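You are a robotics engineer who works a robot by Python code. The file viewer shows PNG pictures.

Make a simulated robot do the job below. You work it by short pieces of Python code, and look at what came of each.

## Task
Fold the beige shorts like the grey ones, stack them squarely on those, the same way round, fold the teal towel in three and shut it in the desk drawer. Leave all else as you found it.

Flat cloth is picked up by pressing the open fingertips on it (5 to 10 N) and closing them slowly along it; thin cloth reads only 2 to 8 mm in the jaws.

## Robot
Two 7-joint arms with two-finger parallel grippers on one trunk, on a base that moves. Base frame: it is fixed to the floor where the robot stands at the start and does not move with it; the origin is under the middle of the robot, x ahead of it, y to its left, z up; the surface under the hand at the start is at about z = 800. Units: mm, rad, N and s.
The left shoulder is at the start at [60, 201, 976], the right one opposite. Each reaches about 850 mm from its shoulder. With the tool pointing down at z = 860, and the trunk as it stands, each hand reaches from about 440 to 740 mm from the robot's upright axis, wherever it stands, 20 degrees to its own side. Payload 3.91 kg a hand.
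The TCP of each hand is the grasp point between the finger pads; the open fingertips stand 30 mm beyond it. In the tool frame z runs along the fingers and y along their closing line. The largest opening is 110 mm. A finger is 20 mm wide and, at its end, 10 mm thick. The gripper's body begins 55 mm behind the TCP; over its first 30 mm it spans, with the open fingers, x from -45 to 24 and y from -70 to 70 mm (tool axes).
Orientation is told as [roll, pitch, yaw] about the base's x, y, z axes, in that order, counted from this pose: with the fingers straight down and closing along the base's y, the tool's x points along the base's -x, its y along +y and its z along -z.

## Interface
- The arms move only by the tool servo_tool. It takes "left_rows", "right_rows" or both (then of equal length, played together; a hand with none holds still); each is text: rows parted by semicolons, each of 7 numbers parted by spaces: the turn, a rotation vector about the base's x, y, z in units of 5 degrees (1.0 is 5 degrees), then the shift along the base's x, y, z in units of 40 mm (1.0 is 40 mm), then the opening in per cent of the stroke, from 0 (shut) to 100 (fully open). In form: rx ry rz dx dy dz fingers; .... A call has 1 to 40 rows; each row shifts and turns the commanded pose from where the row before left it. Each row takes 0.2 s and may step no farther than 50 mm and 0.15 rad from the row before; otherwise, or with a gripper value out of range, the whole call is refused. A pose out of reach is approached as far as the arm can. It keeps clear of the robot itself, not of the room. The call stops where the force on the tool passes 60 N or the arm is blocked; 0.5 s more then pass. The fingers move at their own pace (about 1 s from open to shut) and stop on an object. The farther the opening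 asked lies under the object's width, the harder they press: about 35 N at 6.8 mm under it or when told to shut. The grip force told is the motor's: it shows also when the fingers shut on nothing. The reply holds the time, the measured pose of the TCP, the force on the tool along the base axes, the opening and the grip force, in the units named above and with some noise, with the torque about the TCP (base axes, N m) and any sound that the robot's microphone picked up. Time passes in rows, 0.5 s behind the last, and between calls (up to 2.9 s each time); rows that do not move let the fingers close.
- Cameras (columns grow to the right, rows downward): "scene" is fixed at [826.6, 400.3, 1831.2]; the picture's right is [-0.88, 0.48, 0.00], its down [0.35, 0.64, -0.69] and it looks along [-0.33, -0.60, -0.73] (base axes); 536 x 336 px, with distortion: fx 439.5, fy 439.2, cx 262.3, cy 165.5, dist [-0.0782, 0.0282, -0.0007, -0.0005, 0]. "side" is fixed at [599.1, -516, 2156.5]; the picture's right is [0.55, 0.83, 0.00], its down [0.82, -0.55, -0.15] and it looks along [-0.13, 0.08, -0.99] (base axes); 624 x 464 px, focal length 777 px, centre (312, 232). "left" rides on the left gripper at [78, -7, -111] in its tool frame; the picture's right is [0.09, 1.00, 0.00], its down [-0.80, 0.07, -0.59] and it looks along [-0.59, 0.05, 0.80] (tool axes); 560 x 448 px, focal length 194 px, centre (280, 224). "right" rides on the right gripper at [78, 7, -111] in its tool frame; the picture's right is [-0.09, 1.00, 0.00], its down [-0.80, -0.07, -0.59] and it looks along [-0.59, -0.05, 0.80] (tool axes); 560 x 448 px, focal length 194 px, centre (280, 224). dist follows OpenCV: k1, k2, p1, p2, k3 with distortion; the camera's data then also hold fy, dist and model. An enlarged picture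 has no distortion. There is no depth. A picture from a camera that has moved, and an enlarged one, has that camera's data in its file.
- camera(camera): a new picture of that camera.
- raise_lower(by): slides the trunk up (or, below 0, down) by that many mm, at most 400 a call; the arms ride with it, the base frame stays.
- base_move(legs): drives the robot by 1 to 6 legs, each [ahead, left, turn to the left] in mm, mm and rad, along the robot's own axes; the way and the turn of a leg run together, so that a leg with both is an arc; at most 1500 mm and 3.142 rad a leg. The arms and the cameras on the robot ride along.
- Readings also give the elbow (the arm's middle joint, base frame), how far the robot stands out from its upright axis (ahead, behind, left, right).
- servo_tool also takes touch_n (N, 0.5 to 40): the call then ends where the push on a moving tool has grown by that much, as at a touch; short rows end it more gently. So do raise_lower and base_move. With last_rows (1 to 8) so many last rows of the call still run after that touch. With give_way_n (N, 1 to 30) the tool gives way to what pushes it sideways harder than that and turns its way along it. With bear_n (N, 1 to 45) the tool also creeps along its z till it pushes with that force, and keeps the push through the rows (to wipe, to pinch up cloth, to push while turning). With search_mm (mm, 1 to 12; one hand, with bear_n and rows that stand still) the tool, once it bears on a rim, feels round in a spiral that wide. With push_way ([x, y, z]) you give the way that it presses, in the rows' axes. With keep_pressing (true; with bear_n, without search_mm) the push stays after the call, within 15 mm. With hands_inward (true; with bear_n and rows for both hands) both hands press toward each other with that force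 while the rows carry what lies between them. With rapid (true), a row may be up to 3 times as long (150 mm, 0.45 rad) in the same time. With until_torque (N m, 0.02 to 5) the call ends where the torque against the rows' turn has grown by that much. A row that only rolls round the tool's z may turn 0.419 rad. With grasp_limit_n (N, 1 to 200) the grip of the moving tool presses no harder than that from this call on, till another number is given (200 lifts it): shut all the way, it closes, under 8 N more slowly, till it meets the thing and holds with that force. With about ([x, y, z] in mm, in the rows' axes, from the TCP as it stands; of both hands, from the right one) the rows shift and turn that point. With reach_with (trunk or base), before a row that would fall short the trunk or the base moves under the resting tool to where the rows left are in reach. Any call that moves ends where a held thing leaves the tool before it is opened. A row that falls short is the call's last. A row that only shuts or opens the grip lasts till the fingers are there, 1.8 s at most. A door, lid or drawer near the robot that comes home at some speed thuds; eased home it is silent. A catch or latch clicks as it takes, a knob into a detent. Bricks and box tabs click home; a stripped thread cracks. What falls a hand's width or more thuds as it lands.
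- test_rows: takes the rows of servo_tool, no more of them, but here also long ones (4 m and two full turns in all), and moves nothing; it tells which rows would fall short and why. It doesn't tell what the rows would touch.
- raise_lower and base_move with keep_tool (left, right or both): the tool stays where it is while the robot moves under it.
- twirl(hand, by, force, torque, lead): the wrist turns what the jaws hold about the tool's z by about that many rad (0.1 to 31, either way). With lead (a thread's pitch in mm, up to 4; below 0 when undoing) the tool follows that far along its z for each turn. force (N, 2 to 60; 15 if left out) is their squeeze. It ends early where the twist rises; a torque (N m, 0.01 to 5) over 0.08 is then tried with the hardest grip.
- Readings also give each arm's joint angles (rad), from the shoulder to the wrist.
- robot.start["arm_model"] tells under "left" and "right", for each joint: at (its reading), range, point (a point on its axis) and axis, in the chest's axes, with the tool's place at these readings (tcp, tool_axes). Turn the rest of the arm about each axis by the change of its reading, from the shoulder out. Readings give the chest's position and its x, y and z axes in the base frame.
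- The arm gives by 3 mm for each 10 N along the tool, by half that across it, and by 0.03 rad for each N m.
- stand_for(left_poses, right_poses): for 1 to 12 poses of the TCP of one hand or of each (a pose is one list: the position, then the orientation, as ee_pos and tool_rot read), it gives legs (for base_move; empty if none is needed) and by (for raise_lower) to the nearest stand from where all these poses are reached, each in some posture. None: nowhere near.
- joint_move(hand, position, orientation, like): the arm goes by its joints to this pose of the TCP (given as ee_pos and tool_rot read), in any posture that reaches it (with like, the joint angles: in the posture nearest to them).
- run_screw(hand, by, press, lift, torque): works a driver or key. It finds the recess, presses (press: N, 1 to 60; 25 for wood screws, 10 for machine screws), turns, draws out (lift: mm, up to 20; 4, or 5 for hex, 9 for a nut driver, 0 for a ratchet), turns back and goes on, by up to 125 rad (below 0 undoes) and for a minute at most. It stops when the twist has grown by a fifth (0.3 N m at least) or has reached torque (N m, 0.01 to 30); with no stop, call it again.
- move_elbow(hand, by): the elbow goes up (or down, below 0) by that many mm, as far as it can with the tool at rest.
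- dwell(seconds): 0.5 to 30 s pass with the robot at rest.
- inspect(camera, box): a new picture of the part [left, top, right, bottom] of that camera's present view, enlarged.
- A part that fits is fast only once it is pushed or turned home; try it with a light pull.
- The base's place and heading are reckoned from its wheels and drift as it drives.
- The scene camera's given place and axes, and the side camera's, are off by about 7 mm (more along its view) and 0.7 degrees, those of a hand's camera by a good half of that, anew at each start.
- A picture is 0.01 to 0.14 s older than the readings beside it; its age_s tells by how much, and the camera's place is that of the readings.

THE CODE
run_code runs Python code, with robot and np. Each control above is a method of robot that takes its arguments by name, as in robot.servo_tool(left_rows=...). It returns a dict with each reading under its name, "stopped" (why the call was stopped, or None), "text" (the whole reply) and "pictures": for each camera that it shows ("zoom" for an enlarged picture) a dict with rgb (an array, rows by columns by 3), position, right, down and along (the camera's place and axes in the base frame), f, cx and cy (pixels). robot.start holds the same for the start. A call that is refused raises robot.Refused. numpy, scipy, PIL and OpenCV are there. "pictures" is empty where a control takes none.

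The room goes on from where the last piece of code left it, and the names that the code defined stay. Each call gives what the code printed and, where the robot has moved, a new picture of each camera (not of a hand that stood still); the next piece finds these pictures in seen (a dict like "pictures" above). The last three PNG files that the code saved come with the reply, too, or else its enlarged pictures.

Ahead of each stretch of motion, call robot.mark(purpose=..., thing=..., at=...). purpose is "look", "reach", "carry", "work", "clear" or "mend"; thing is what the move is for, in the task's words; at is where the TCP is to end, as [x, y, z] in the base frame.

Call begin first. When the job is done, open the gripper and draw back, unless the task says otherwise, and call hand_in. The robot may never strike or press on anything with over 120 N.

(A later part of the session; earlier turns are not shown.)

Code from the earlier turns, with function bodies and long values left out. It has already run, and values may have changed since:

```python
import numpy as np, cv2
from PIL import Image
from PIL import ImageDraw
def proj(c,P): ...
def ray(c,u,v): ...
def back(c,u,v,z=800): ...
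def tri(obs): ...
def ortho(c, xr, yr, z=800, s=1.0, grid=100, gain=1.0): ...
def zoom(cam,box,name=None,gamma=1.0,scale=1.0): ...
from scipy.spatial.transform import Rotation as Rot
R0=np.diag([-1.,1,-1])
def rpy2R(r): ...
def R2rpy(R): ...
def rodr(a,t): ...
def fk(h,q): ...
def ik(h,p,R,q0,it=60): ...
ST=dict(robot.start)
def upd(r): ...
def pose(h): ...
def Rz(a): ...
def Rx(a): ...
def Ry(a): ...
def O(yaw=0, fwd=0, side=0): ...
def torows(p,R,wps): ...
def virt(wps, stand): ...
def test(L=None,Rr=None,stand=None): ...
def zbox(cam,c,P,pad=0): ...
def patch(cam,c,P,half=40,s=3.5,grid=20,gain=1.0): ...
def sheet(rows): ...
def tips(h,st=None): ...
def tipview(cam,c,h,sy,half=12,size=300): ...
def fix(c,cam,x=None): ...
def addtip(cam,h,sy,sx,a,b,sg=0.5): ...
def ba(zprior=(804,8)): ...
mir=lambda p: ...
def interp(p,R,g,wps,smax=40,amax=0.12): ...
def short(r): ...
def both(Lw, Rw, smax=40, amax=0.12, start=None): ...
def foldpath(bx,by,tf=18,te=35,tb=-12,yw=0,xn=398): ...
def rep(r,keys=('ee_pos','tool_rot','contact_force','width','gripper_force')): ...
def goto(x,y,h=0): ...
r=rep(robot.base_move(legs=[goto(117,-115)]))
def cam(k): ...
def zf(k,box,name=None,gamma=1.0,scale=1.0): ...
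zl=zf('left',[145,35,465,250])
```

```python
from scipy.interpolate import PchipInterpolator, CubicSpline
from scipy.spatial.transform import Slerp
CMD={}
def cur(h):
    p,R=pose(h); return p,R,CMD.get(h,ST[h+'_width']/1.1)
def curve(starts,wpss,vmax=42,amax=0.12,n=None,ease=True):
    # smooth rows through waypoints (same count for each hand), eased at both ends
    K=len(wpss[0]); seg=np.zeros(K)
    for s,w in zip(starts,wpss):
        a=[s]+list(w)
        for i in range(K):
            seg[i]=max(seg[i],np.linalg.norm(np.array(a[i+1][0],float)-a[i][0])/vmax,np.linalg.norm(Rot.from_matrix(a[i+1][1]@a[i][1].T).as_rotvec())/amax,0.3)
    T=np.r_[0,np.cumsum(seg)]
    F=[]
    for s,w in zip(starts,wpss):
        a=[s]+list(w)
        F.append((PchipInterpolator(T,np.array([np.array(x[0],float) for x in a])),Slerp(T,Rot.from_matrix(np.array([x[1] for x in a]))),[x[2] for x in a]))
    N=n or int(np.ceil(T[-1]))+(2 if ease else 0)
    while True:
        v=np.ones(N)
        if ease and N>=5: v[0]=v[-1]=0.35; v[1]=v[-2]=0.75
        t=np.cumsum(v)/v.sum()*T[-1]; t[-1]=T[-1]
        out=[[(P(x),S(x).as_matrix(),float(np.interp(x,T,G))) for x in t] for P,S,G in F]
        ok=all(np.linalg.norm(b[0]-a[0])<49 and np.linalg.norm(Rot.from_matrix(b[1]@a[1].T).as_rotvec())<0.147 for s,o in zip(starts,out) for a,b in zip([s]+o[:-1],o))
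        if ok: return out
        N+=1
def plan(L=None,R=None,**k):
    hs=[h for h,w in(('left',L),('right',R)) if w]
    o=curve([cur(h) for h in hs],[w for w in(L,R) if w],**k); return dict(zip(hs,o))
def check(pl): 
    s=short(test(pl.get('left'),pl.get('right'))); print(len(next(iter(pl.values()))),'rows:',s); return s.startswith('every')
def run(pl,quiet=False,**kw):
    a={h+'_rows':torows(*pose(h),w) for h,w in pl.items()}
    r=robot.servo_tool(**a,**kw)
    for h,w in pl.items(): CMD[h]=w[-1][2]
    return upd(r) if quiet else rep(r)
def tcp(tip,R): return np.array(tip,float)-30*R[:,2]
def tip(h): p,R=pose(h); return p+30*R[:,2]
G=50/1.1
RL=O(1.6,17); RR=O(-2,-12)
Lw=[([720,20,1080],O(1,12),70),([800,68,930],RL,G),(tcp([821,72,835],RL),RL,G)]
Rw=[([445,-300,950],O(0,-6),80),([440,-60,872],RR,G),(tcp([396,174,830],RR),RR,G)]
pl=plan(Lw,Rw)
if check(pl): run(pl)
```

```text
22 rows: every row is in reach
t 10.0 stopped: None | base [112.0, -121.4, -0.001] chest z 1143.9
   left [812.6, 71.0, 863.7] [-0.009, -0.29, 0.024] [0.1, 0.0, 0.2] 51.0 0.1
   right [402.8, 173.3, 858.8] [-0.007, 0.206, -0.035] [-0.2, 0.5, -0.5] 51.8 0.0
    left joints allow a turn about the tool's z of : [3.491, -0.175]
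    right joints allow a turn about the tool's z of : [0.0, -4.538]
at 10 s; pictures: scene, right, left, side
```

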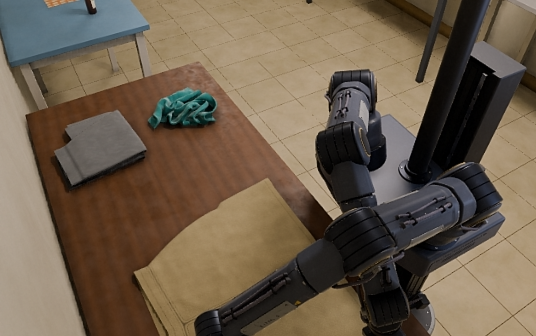

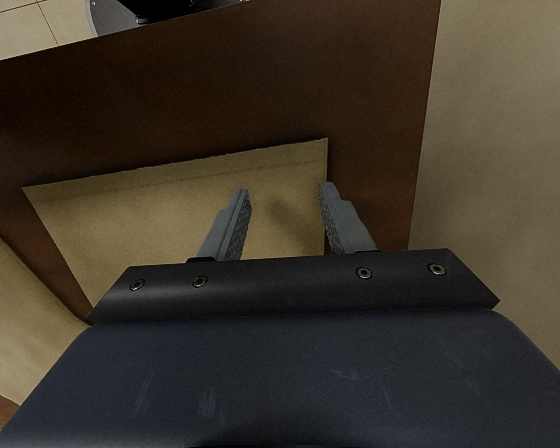

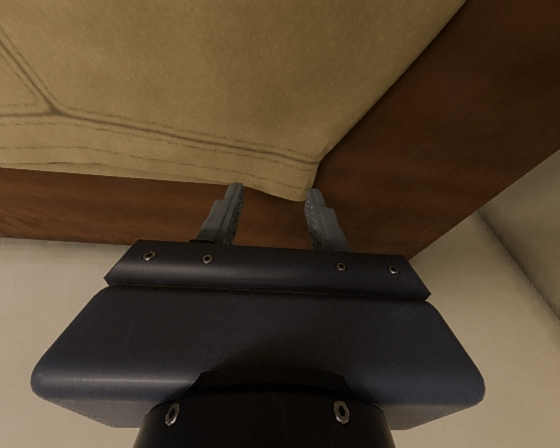

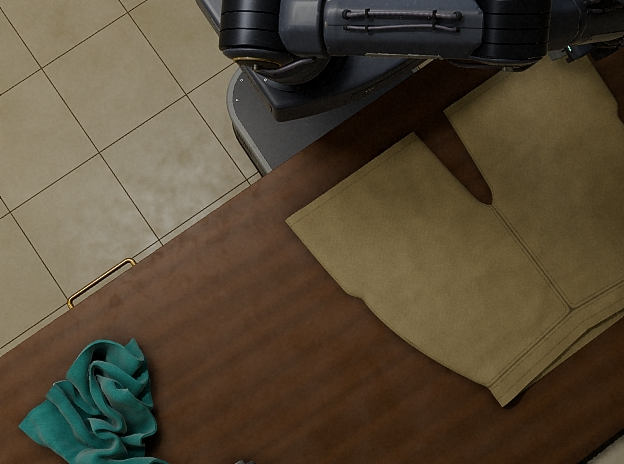

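```python
def foot(I,h,xr,yr,s,at=None):
    p,R=pose(h); w=ST[h+'_width']; D=ImageDraw.Draw(I)
    for sy in(-1,1):
        q=[p+R@[a,sy*(w/2+b),30] for a,b in((-10,0),(10,0),(10,10),(-10,10))]
        D.polygon([((yr[1]-v[1])*s,(xr[1]-v[0])*s) for v in q],outline='red')
    return I
cl,cr=fix(seen['left'],'left'),fix(seen['right'],'right')
A=foot(ortho(cl,(740,880),(0,140),806,4,20,1.4),'left',(740,880),(0,140),4)
B=foot(ortho(cr,(320,460),(100,240),804,4,20,1.8),'right',(320,460),(100,240),4)
sheet([[A,B]]).save('a.png')
```

```text
at 10 s; pictures: a.png
```

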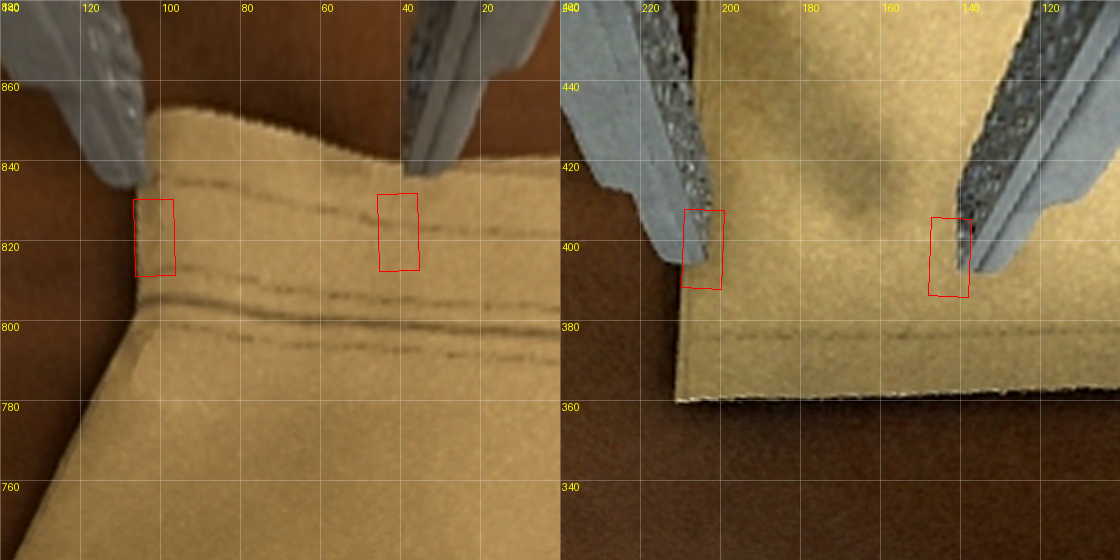

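```python
pl=plan([(tcp([820,69,809],RL),RL,G)],[(tcp([396,171,809],RR),RR,G)],n=3)
run(pl,quiet=True)
def still(h,n,g=None):
    g=CMD[h] if g is None else g
    return '; '.join(['0 0 0 0 0 0 %.2f'%g]*n)
r=rep(robot.servo_tool(left_rows=still('left',5),right_rows=still('right',5),bear_n=7,push_way=[0,0,-1]))
print(tip('left'),tip('right'))
```

```text
t 12.9 stopped: None | base [111.9, -121.4, -0.001] chest z 1144.1
   left [811.5, 69.3, 834.3] [-0.007, -0.304, 0.033] [-0.8, -0.3, 7.6] 49.9 0.2
   right [402.9, 171.3, 833.7] [-0.004, 0.213, -0.035] [-0.7, 0.3, 8.2] 49.0 1.1
    left_mean force : [-0.03, 0.2, 4.46]
    right_mean force : [-0.52, 0.4, 3.94]
    left joints allow a turn about the tool's z of : [3.491, -0.524]
    right joints allow a turn about the tool's z of : [0.175, -4.538]
[820.5  69.4 805.7] [396.6 171.4 804.4]
at 13 s; pictures: scene, right, left, side
```

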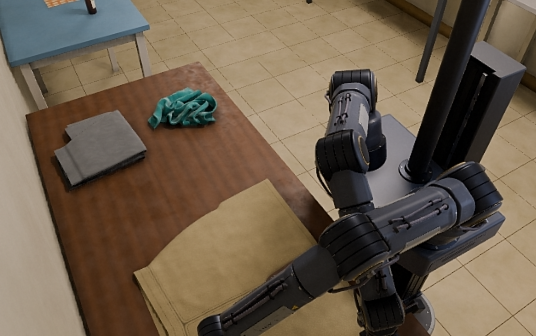

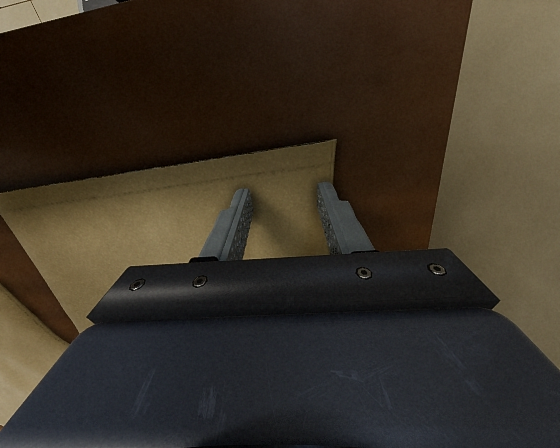

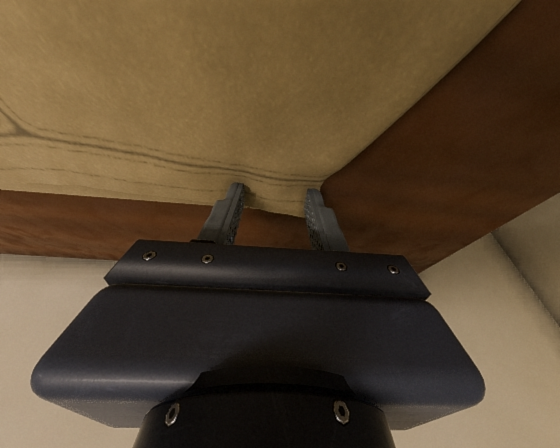

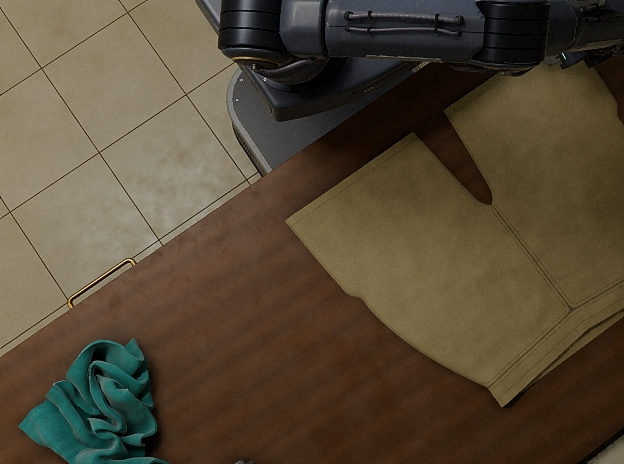

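```python
def pinchrows(w0,d,wend=5,step=5,hold=3):
    # close from w0; d = unit way (base axes) in which the hand shifts by half the closing (zero: no shift)
    d=np.array(d,float); ws=list(np.arange(w0-step,12.5,-step)); rows=[]; w=w0
    for x in ws:
        s=d*(w-x)/2/40; rows.append('0 0 0 %.4f %.4f %.4f %.2f'%(*s,x/1.1)); w=x
    s=d*(w-wend)/2/40
    rows.append('0 0 0 %.4f %.4f %.4f 0'%tuple(s)); rows+=['0 0 0 0 0 0 0']*hold
    return '; '.join(rows)
r=rep(robot.servo_tool(left_rows=pinchrows(50,[0.03,-1,0]),right_rows=pinchrows(50,[-0.03,-1,0]),bear_n=7,push_way=[0,0,-1]))
CMD.update(left=0,right=0)
a=zf('left',[220,140,360,250]); b=zf('right',[220,130,360,250])
sheet([[Image.fromarray((255*(z['rgb']/255.)**0.6).astype(np.uint8)) for z in(a,b)]]).save('a.png')
```

```text
t 15.3 stopped: None | base [112.0, -121.3, -0.001] chest z 1144.0
   left [812.2, 48.0, 834.5] [-0.004, -0.307, 0.028] [-1.2, 3.1, 7.3] 6.9 8.0
   right [402.7, 149.6, 833.8] [-0.002, 0.211, -0.037] [0.9, 1.6, 7.2] 4.0 12.5
    left_mean force : [-1.15, 2.98, 7.43]
    right_mean force : [0.89, 1.59, 7.02]
    left joints allow a turn about the tool's z of : [3.491, -0.349]
    right joints allow a turn about the tool's z of : [0.175, -4.538]
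at 15 s; pictures: scene, right, left, side, a.png
```

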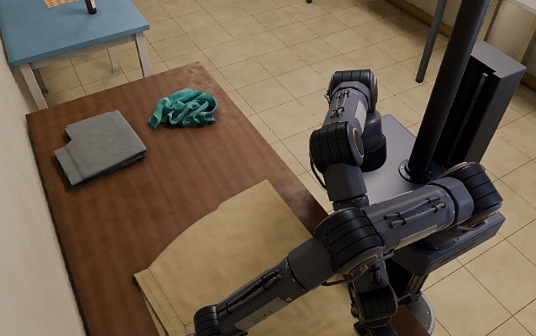

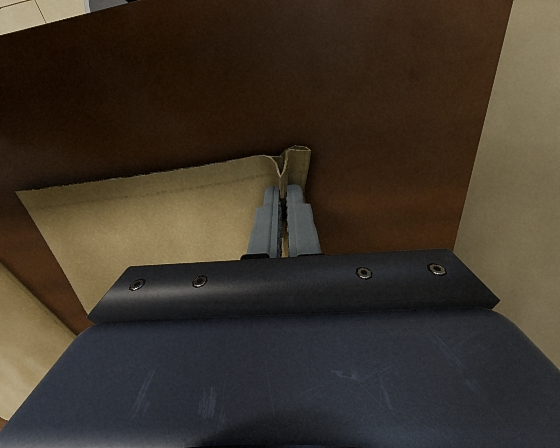

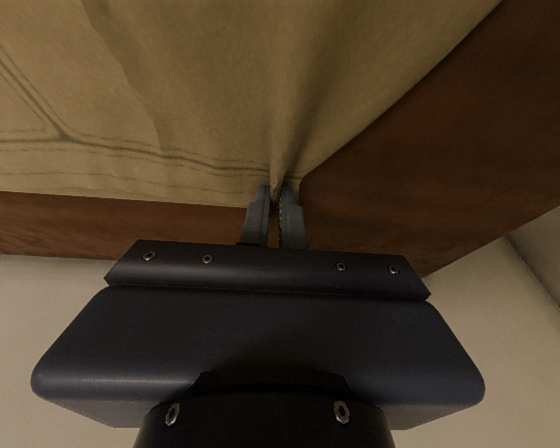

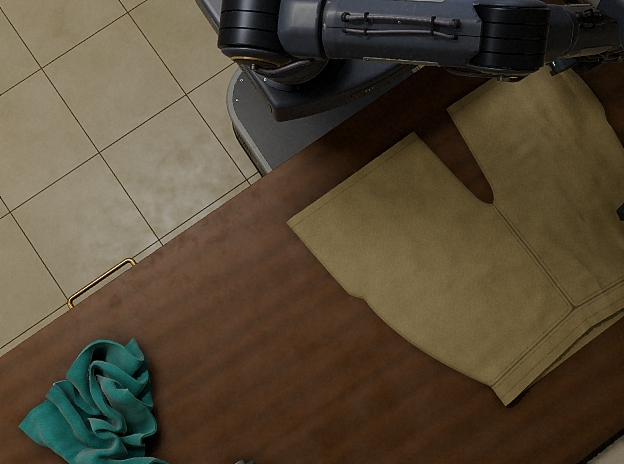

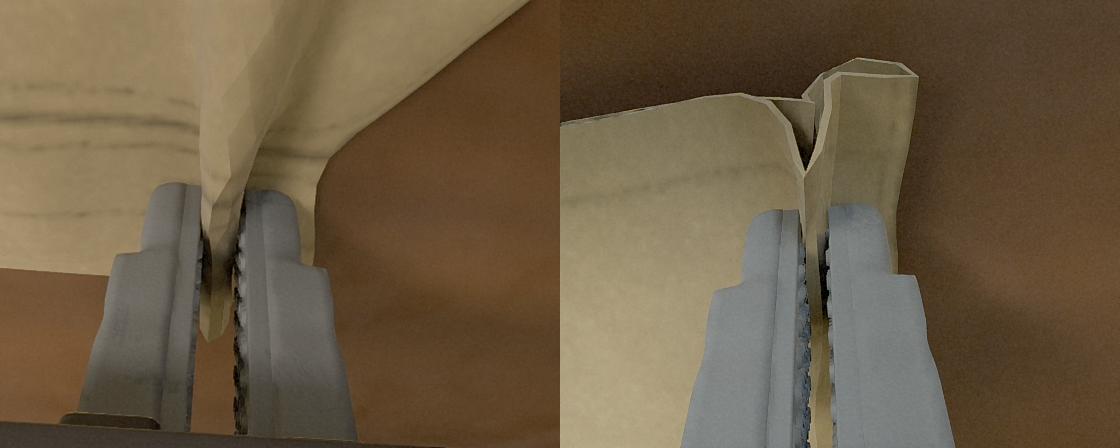

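```python
cs=cam('side'); 
sheet([[ortho(cs,(320,900),(-470,260),z=804,s=1.5,grid=50,gain=1.3)]]).save('a.png')
print(robot.camera(camera='left').keys())
```

```text
dict_keys(['stopped', 'text', 'taken', 'pictures'])
at 15 s; pictures: a.png
```

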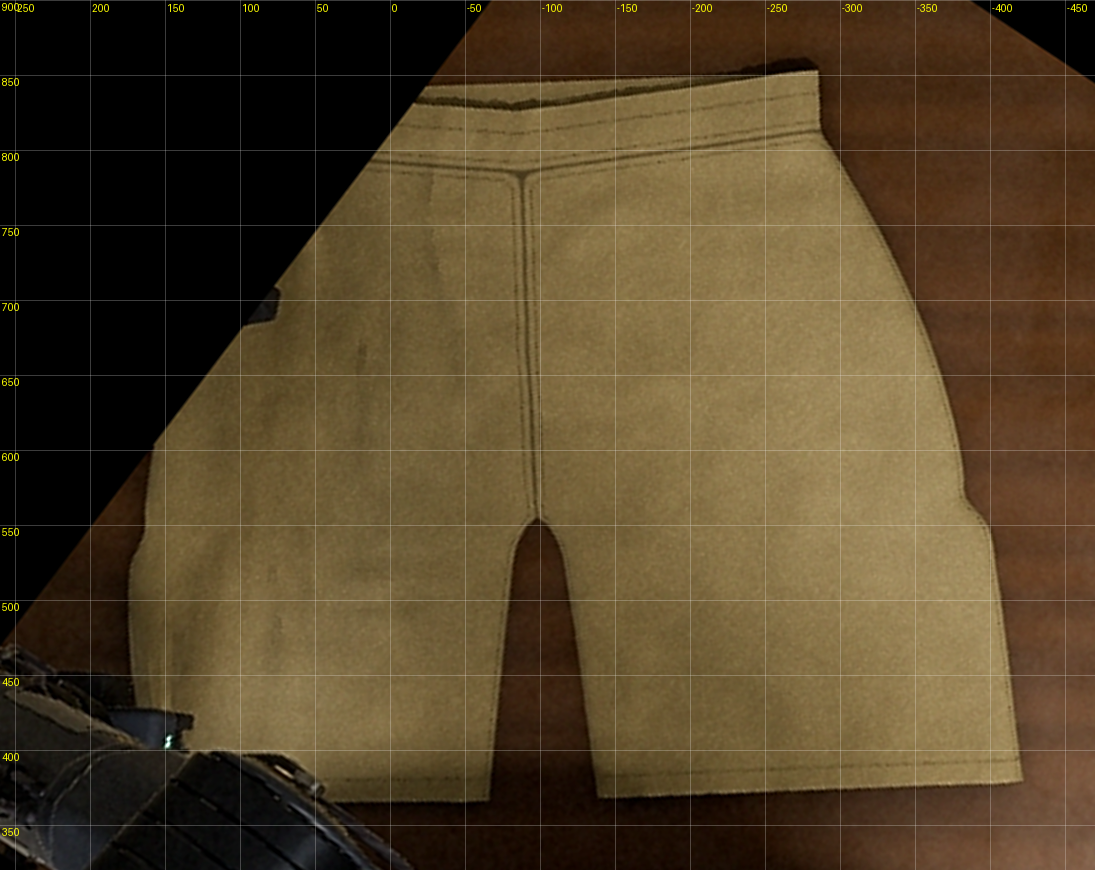

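```python
def arc(p0,p1,H,Rs,ths,g=0,zend=None):
    p0=np.array(p0,float);p1=np.array(p1,float); out=[]
    for th,R in zip(ths,Rs):
        s=(1-np.cos(np.radians(th)))/2; p=p0+(p1-p0)*s; p[2]+=H*np.sin(np.radians(th))**HP
        out.append((tcp(p,R),R,g))
    return out
HP=1.25
ths=[30,60,90,120,150,180]
RLs=[O(1.6,f,s) for f,s in zip([20,24,28,32,35,36],[0,0,0,3,7,10])]
RRs=[O(y,-12,s) for y,s in zip([-2,-1,1,3,4,5],[-3,-3,0,6,14,20])]
for Hn in (200,185,170):
    Lw=arc(tip('left'),[829,-222,826],105,RLs,ths); Rw=arc(tip('right'),[414,-352,826],Hn,RRs,ths)
    pl=plan(Lw,Rw,vmax=30)
    print(Hn,end=' ')
    if check(pl): break
```

```text
200 26 rows: right hand would fall short: row 7, 8, 9, 10, 11, 12, 13, 14 (row 7: the arm would meet the other arm; short by 24.0 mm and 0.0 rad; another posture of the arm reaches the last pose
185 25 rows: right hand would fall short: row 6, 7 (row 6: the arm would meet the other arm; short by 23.0 mm and 0.0 rad; another posture of the arm reaches the last pose
170 24 rows: right hand would fall short: row 6 (row 6: the arm would meet the other arm; short by 18.0 mm and 0.0 rad; another posture of the arm reaches the last pose
at 15 s; pictures: scene, side
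```

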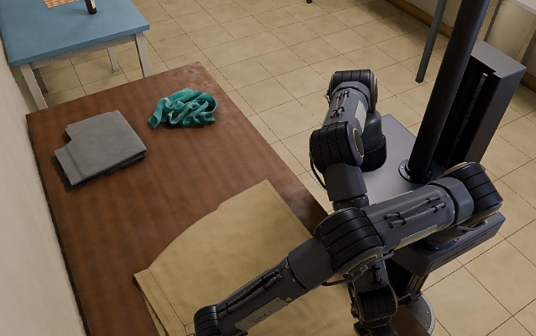

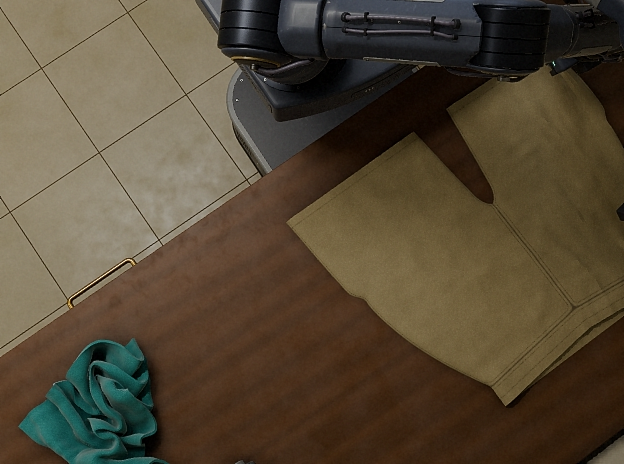

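```python
Lw=arc(tip('left'),[829,-222,826],92,RLs,ths)
RRs=[O(y,-12,s) for y,s in zip([-2,-1,1,3,4,5],[0,4,6,9,14,20])]
Rw=[(tcp(p,R),R,0) for p,R in zip([(398,115,850),(402,35,910),(406,-100,975),(410,-230,960),(413,-320,885),(414,-352,826)],RRs)]
pl=plan(Lw,Rw,vmax=30)
if check(pl):
    robot.mark(purpose='work',thing='beige shorts',at=list(map(float,Rw[-1][0])))
    run(pl)
```

```text
24 rows: every row is in reach
t 21.1 stopped: None | base [112.0, -121.4, -0.001] chest z 1144.3
   left [810.9, -228.0, 846.3] [0.188, -0.614, -0.089] [-2.0, -0.1, 0.0] 6.5 6.6
   right [419.2, -365.5, 850.1] [0.366, 0.167, 0.152] [1.2, 2.4, -1.3] 4.0 12.3
    left joints allow a turn about the tool's z of : [4.014, -2.269]
    right joints allow a turn about the tool's z of : [4.538, -3.491]
at 21 s; pictures: scene, right, left, side
```

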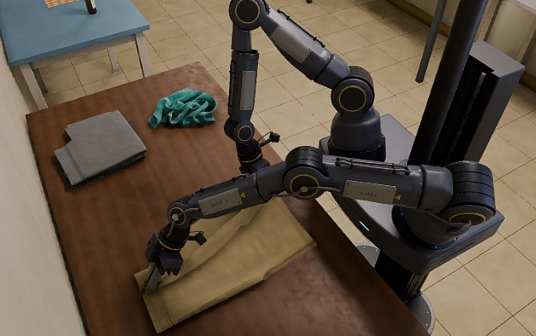

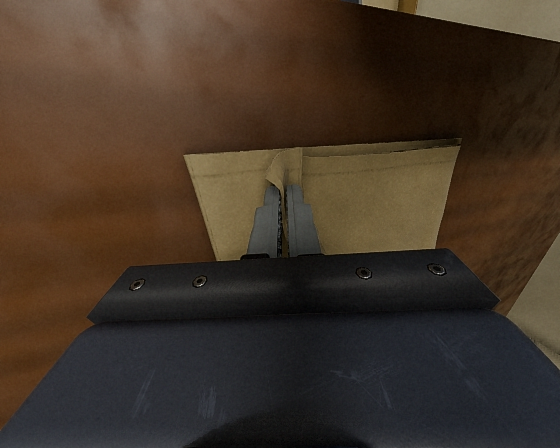

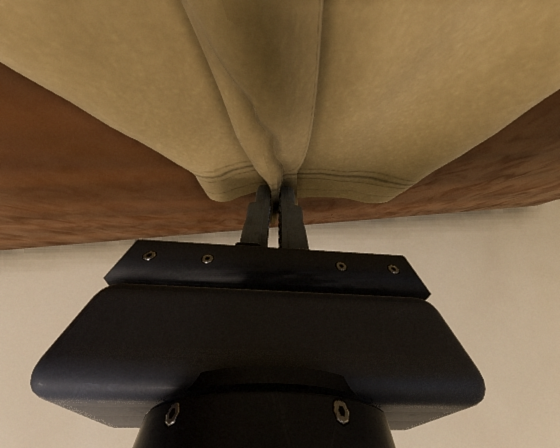

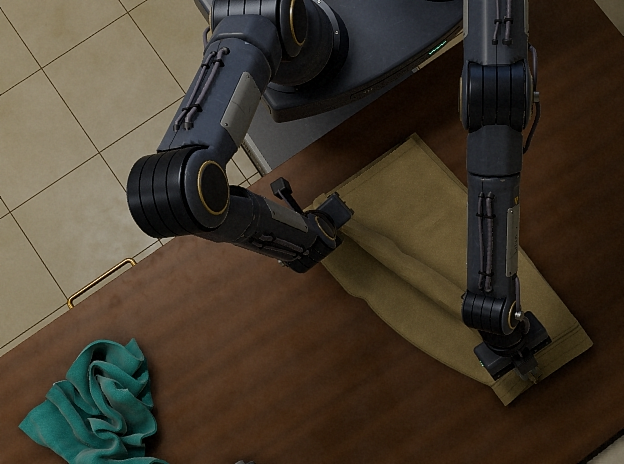

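```python
zs1=zf('side',[280,120,610,420]); ortho(zs1,(320,900),(-470,-20),z=808,s=1.8,grid=50,gain=1.5).save('a.png')
a=zf('scene',[125,175,325,336],'b.png',0.7,2)
a=zf('left',[150,0,430,224]); b=zf('right',[170,110,380,260])
sheet([[Image.fromarray((255*(z['rgb']/255.)**0.7).astype(np.uint8)) for z in(a,b)]]).save('c.png')
print(tip('left'),tip('right'))
```

```text
[ 828.3 -223.9  822.2] [ 413.  -355.6  822.5]
at 21 s; pictures: a.png, b.png, c.png
```

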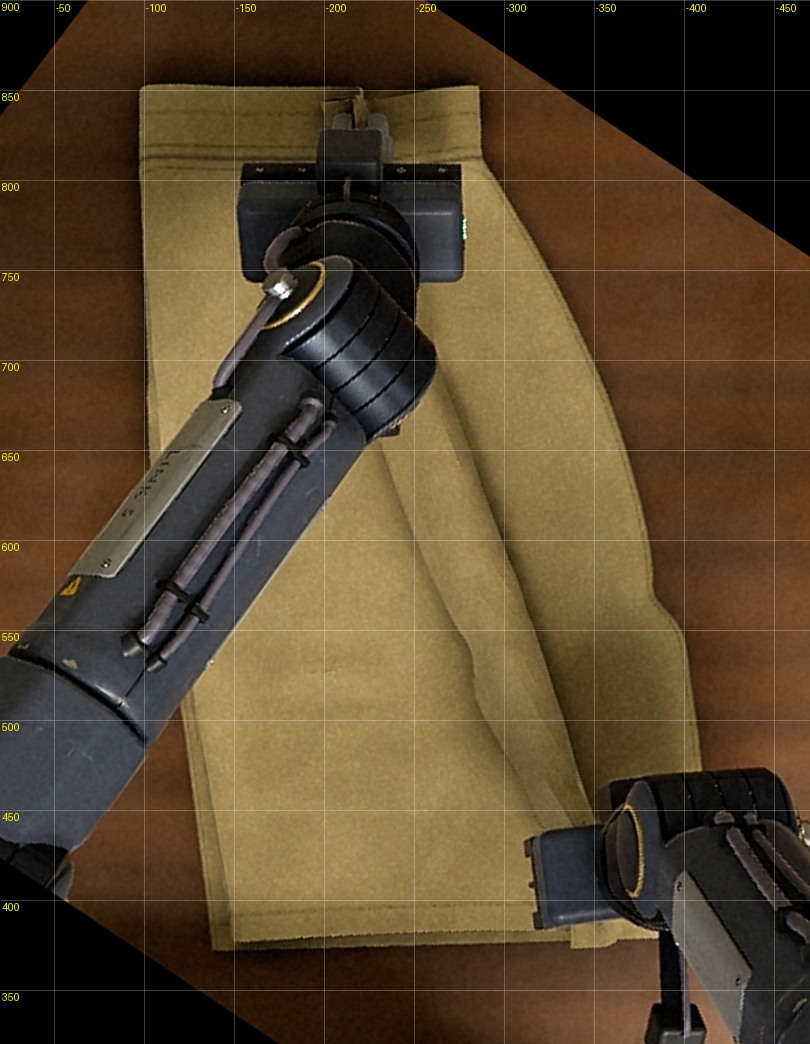

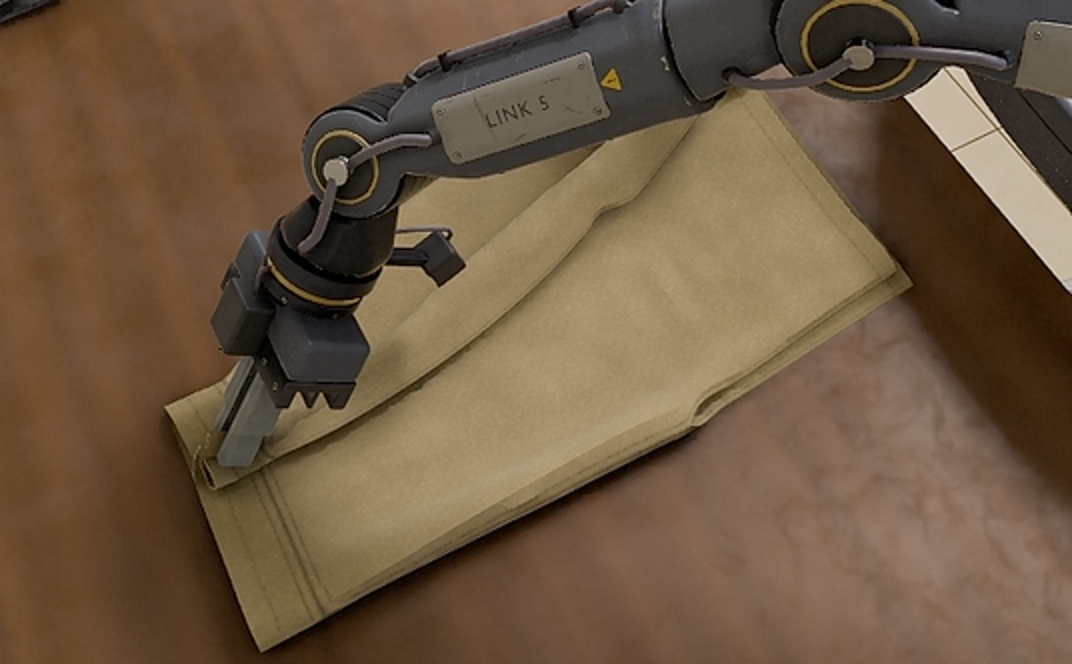

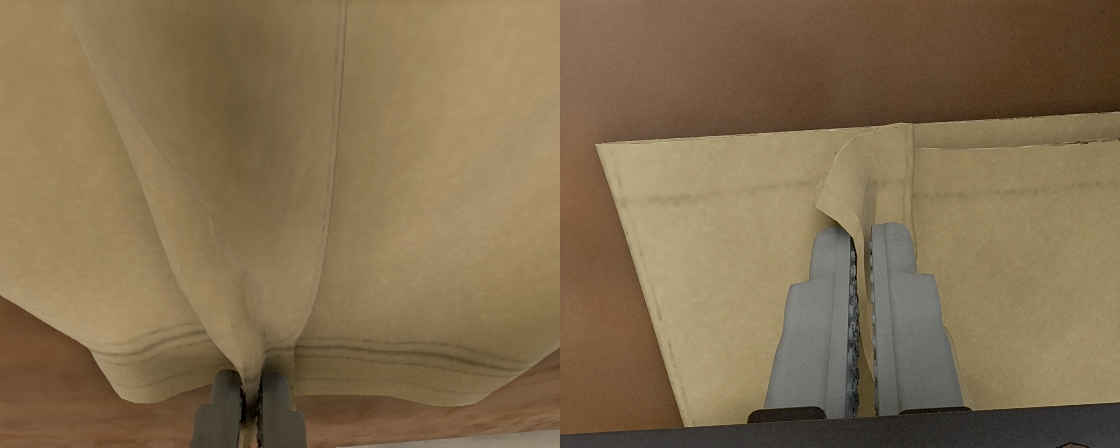

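```python
RL2=O(1.6,35,-4); RR2=O(4,-12,-4)
robot.mark(purpose='clear',thing='beige shorts',at=[811,-240,848])
Lw=[(tcp([829,-226,821],O(1.6,35,6)),O(1.6,35,6),18),(tcp([829,-236,824],RL2),RL2,75)]
Rw=[(tcp([413,-355,820],O(4,-12,12)),O(4,-12,12),18),(tcp([413,-366,822],RR2),RR2,75)]
pl=plan(Lw,Rw,n=6)
if check(pl): run(pl)
a=zf('left',[150,0,430,224]); b=zf('right',[170,110,380,260])
sheet([[Image.fromarray((255*(z['rgb']/255.)**0.7).astype(np.uint8)) for z in(a,b)]]).save('c.png')
a=zf('scene',[125,175,325,336],'b.png',0.7,2)
```

```text
6 rows: every row is in reach
t 23.4 stopped: None | base [112.0, -121.4, -0.001] chest z 1144.6
   left [812.5, -233.6, 848.1] [-0.101, -0.609, 0.089] [0.3, 0.6, 0.2] 82.3 0.0
   right [419.0, -361.5, 851.4] [-0.054, 0.216, 0.061] [-0.1, 0.4, -0.5] 82.2 0.1
    left joints allow a turn about the tool's z of : [4.189, -2.443]
    right joints allow a turn about the tool's z of : [4.189, -4.014]
at 23 s; pictures: scene, right, left, side, c.png, b.png
```

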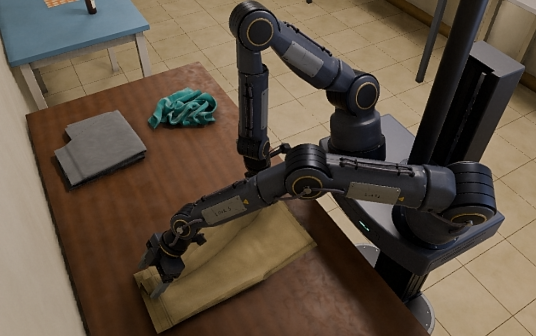

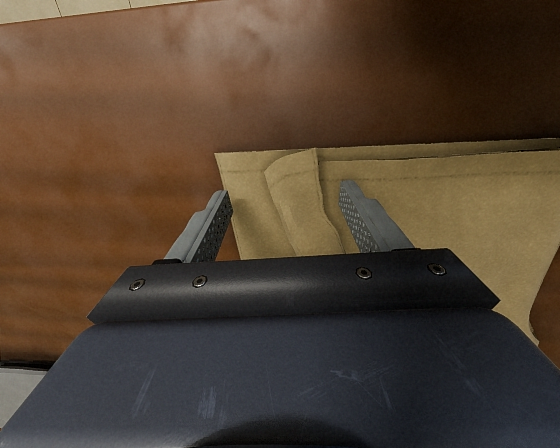

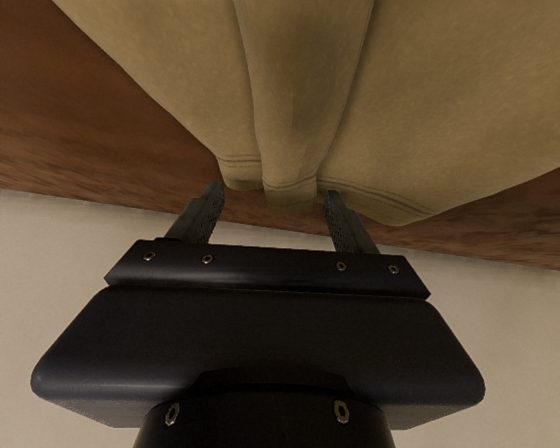

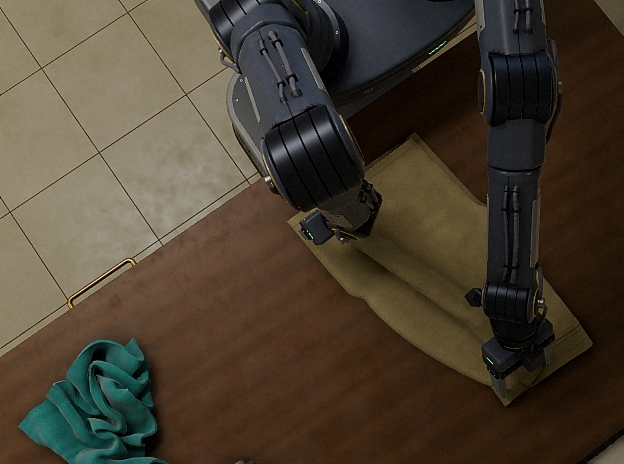

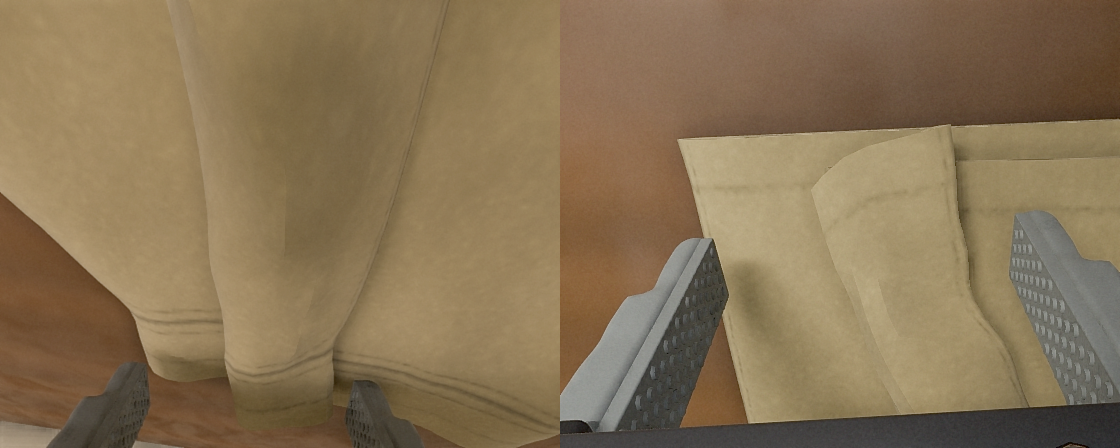

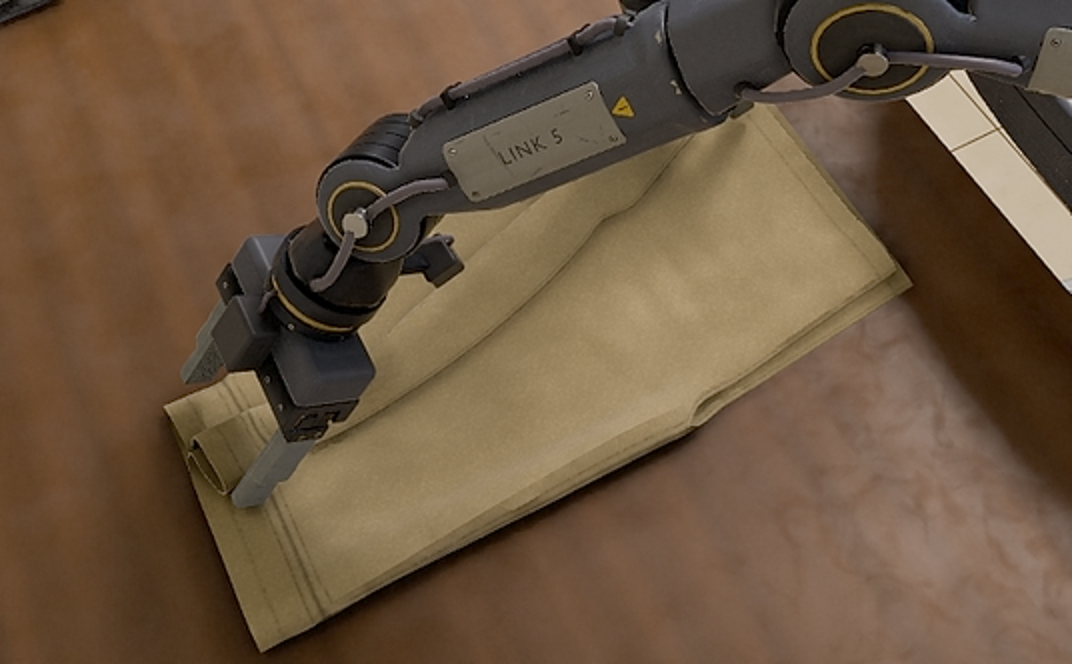

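```python
xr,yr=(340,880),(-450,-120)
cs=zf('side',[280,120,610,420]); cl=cam('left'); cr=cam('right'); csn=zf('scene',[125,175,325,336])
sheet([[ortho(c,xr,yr,z=809,s=1.5,grid=50,gain=g) for c,g in((cs,1.5),(csn,1.1),(cl,1.3))]]).save('a.png')
```

```text
at 23 s; pictures: a.png
```

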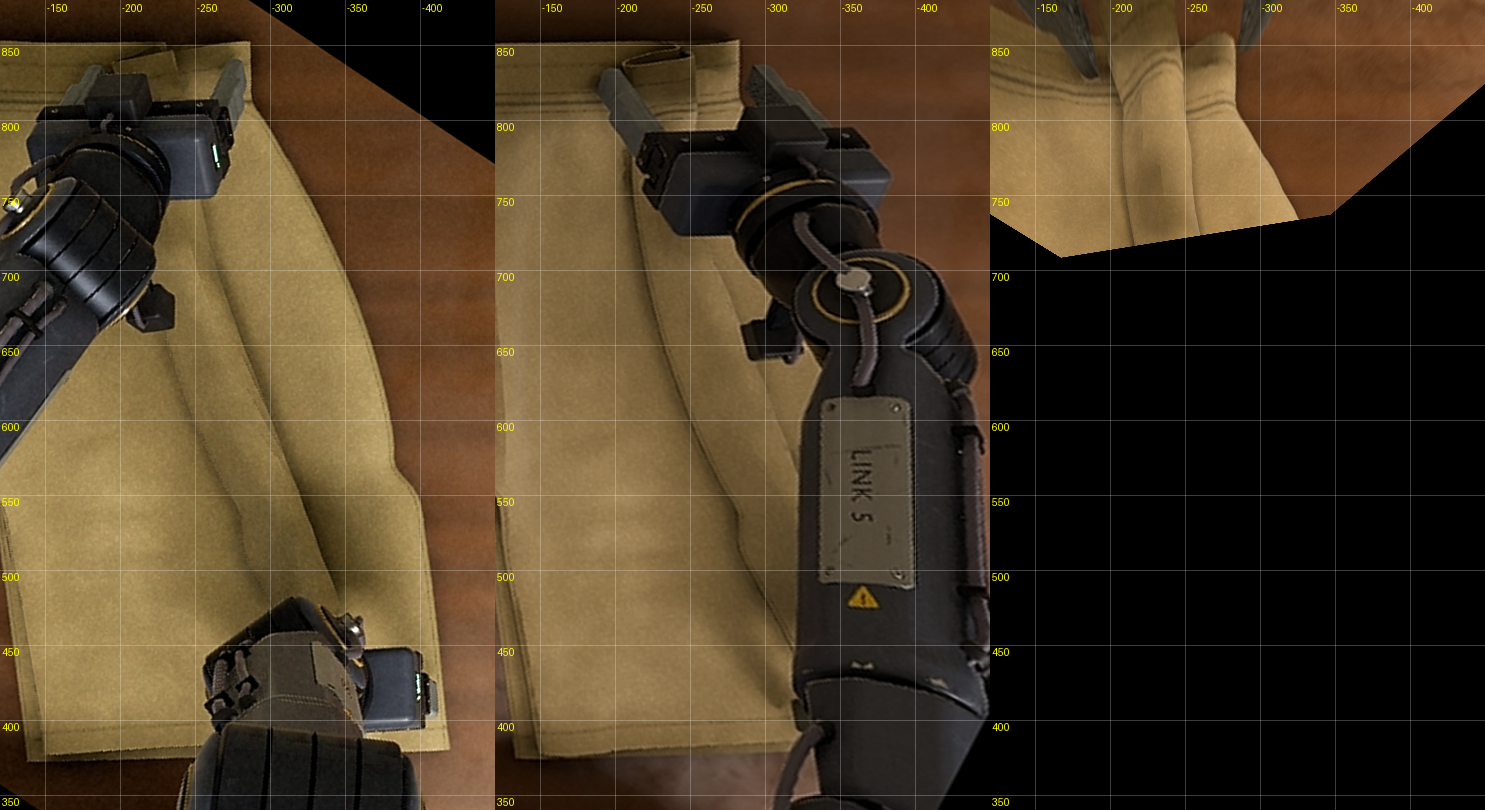

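```python
def O2(yaw=0,fwd=0,side=0): return Rz(yaw)@Rx(side)@Ry(-fwd)@R0
def at_pad(p,R,w,sy=1):
    # TCP so that the lowest tip corner of the pad on side sy is at height p[2], pad centre at p[:2]
    c=R@[0,sy*w/2,30]; low=min((R@[a,sy*w/2,30])[2] for a in(-10,10))
    return np.array([p[0]-c[0],p[1]-c[1],p[2]-low])
RLa=O2(12,20,-2); RLb=O2(14,33,-3); RRa=O2(20,0,-2); w=82.5
robot.mark(purpose='mend',thing='beige shorts',at=[760,-350,845])
Lw=[(at_pad([745,-197,813],RLa,w),RLa,75),(at_pad([728,-200,806],RLa,w),RLa,75)]
Rw=[(at_pad([478,-283,812],RRa,w),RRa,75),(at_pad([487,-278,806],RRa,w),RRa,75)]
p1=plan(Lw,Rw,vmax=25)
s=[p1[h][-1] for h in('left','right')]
Lw=[(at_pad([738,-245,806],O2(13,25,-2),w),O2(13,25,-2),75),(at_pad([746,-280,807],O2(14,29,-3),w),O2(14,29,-3),75),(at_pad([754,-318,816],RLb,w),RLb,75)]
Rw=[(at_pad([501,-320,806],RRa,w),RRa,75),(at_pad([513,-355,807],RRa,w),RRa,75),(at_pad([525,-392,816],RRa,w),RRa,75)]
o=curve(s,[Lw,Rw],vmax=13)
pl={'left':p1['left']+o[0],'right':p1['right']+o[1]}
if check(pl): run(pl)
```

```text
19 rows: left hand would fall short: row 18 (row 18: joint 4 at its end (1 is at the shoulder); short by 8.0 mm and 0.017 rad; the last pose is in reach with the trunk moved by -100.0 mm
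at 23 s; pictures: scene, side
```

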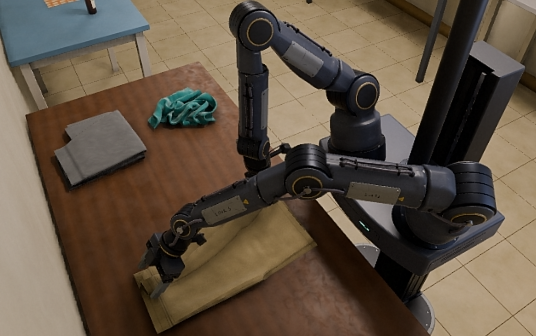

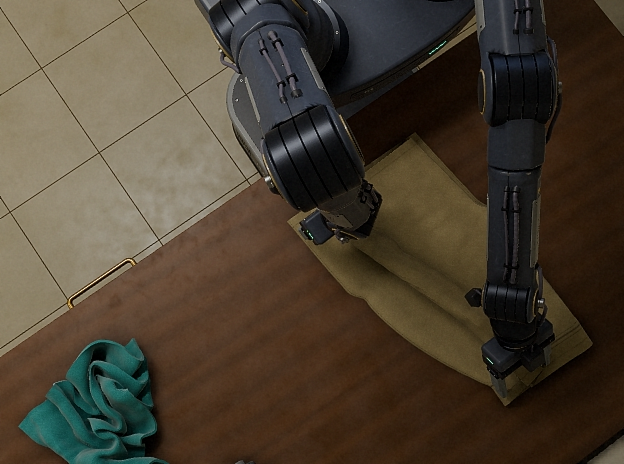

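```python
RLa=O2(6,24,-2)
Lw=[(at_pad([745,-197,813],RLa,w),RLa,75),(at_pad([725,-202,806],RLa,w),RLa,75)]
Rw=[(at_pad([478,-283,812],RRa,w),RRa,75),(at_pad([487,-278,806],RRa,w),RRa,75)]
p1=plan(Lw,Rw,vmax=25)
s=[p1[h][-1] for h in('left','right')]
Lw2=[(at_pad(p,R,w),R,75) for p,R in(([730,-245,806],O2(5,27,-2)),([734,-280,807],O2(4,30,-3)),([738,-318,816],O2(3,33,-4)))]
Rw2=[(at_pad([501,-320,806],RRa,w),RRa,75),(at_pad([513,-355,807],RRa,w),RRa,75),(at_pad([525,-392,816],RRa,w),RRa,75)]
o=curve(s,[Lw2,Rw2],vmax=13)
if check({'left':p1['left']+o[0],'right':p1['right']+o[1]}): run(p1)
def hands(name='c.png',bl=[170,110,390,260],br=[170,110,390,260],g=0.7):
    a=zf('left',bl); b=zf('right',br)
    sheet([[Image.fromarray((255*(z['rgb']/255.)**g).astype(np.uint8)) for z in(a,b)]]).save(name); return a,b
hands(); print([ (h,tip(h)) for h in('left','right')])
```

```text
19 rows: every row is in reach
t 25.2 stopped: None | base [112.0, -121.4, -0.001] chest z 1144.6
   left [716.8, -243.1, 838.9] [-0.04, -0.424, 0.117] [0.2, 0.6, 0.4] 82.3 0.1
   right [500.2, -315.8, 837.6] [-0.035, 0.005, 0.349] [-0.3, -0.4, 0.5] 82.2 0.2
    left joints allow a turn about the tool's z of : [4.363, -2.618]
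    right joints allow a turn about the tool's z of : [4.363, -3.84]
[('left', array([ 729.2, -242.9,  811.6])), ('right', array([ 500.4, -316.8,  807.6]))]
at 25 s; pictures: scene, right, left, side, c.png
```

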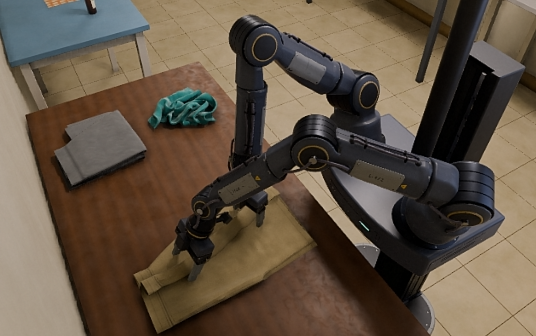

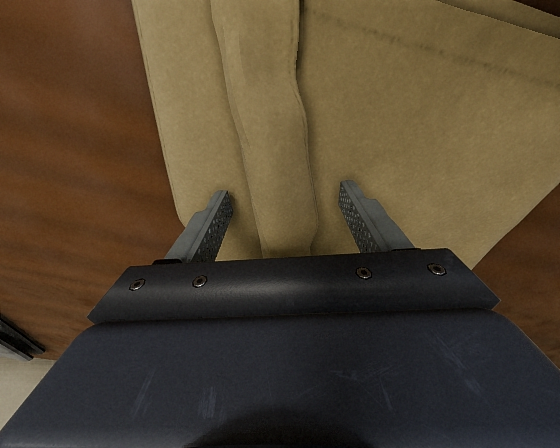

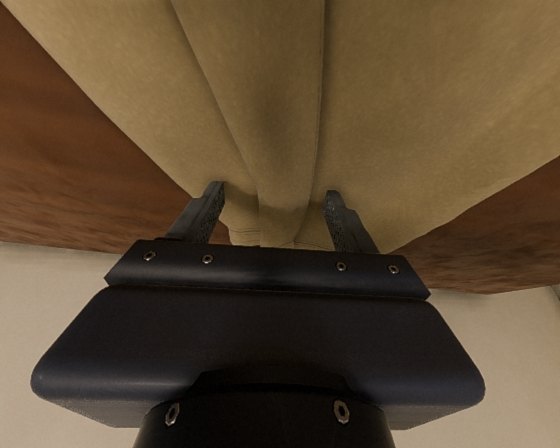

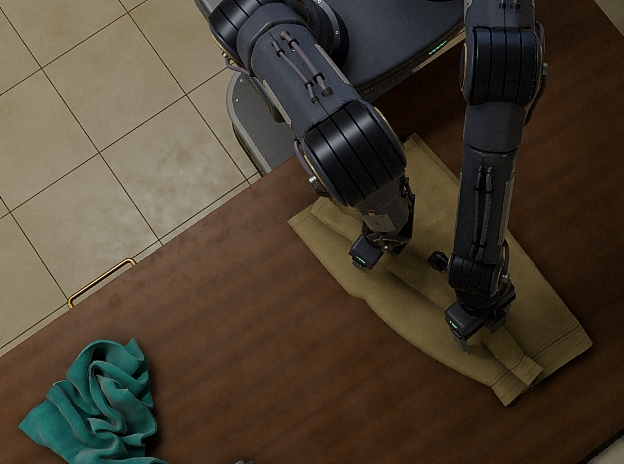

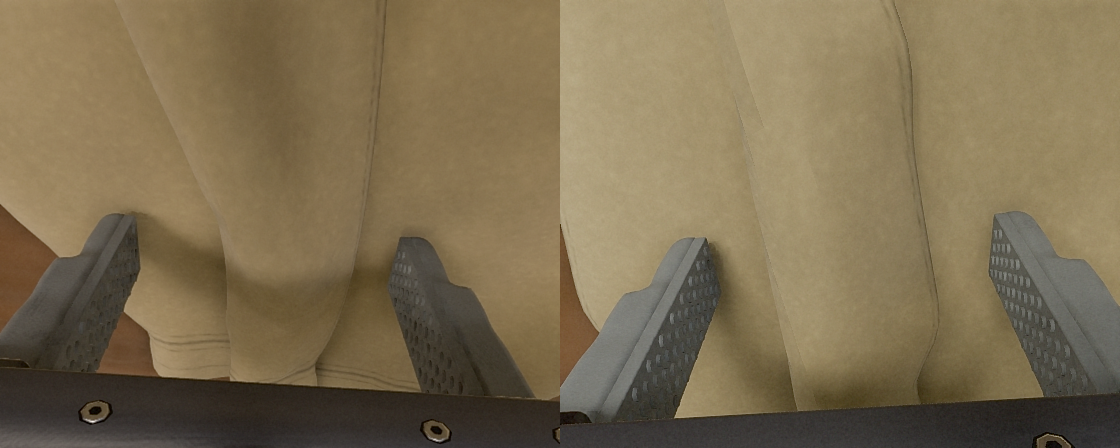

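```python
pl=plan(Lw2,Rw2,vmax=13); run(pl)
a=zf('scene',[125,175,325,336],'b.png',0.7,2)
```

```text
t 28.0 stopped: None | base [112.0, -121.4, -0.001] chest z 1144.6
   left [723.5, -358.6, 849.5] [-0.079, -0.566, 0.096] [0.2, 0.5, 0.1] 82.3 0.1
   right [539.8, -429.9, 847.2] [-0.031, -0.005, 0.349] [0.1, 0.0, -0.3] 82.2 0.0
    left joints allow a turn about the tool's z of : [4.363, -2.094]
    right joints allow a turn about the tool's z of : [2.269, -2.967]
at 28 s; pictures: scene, right, left, side, b.png
```

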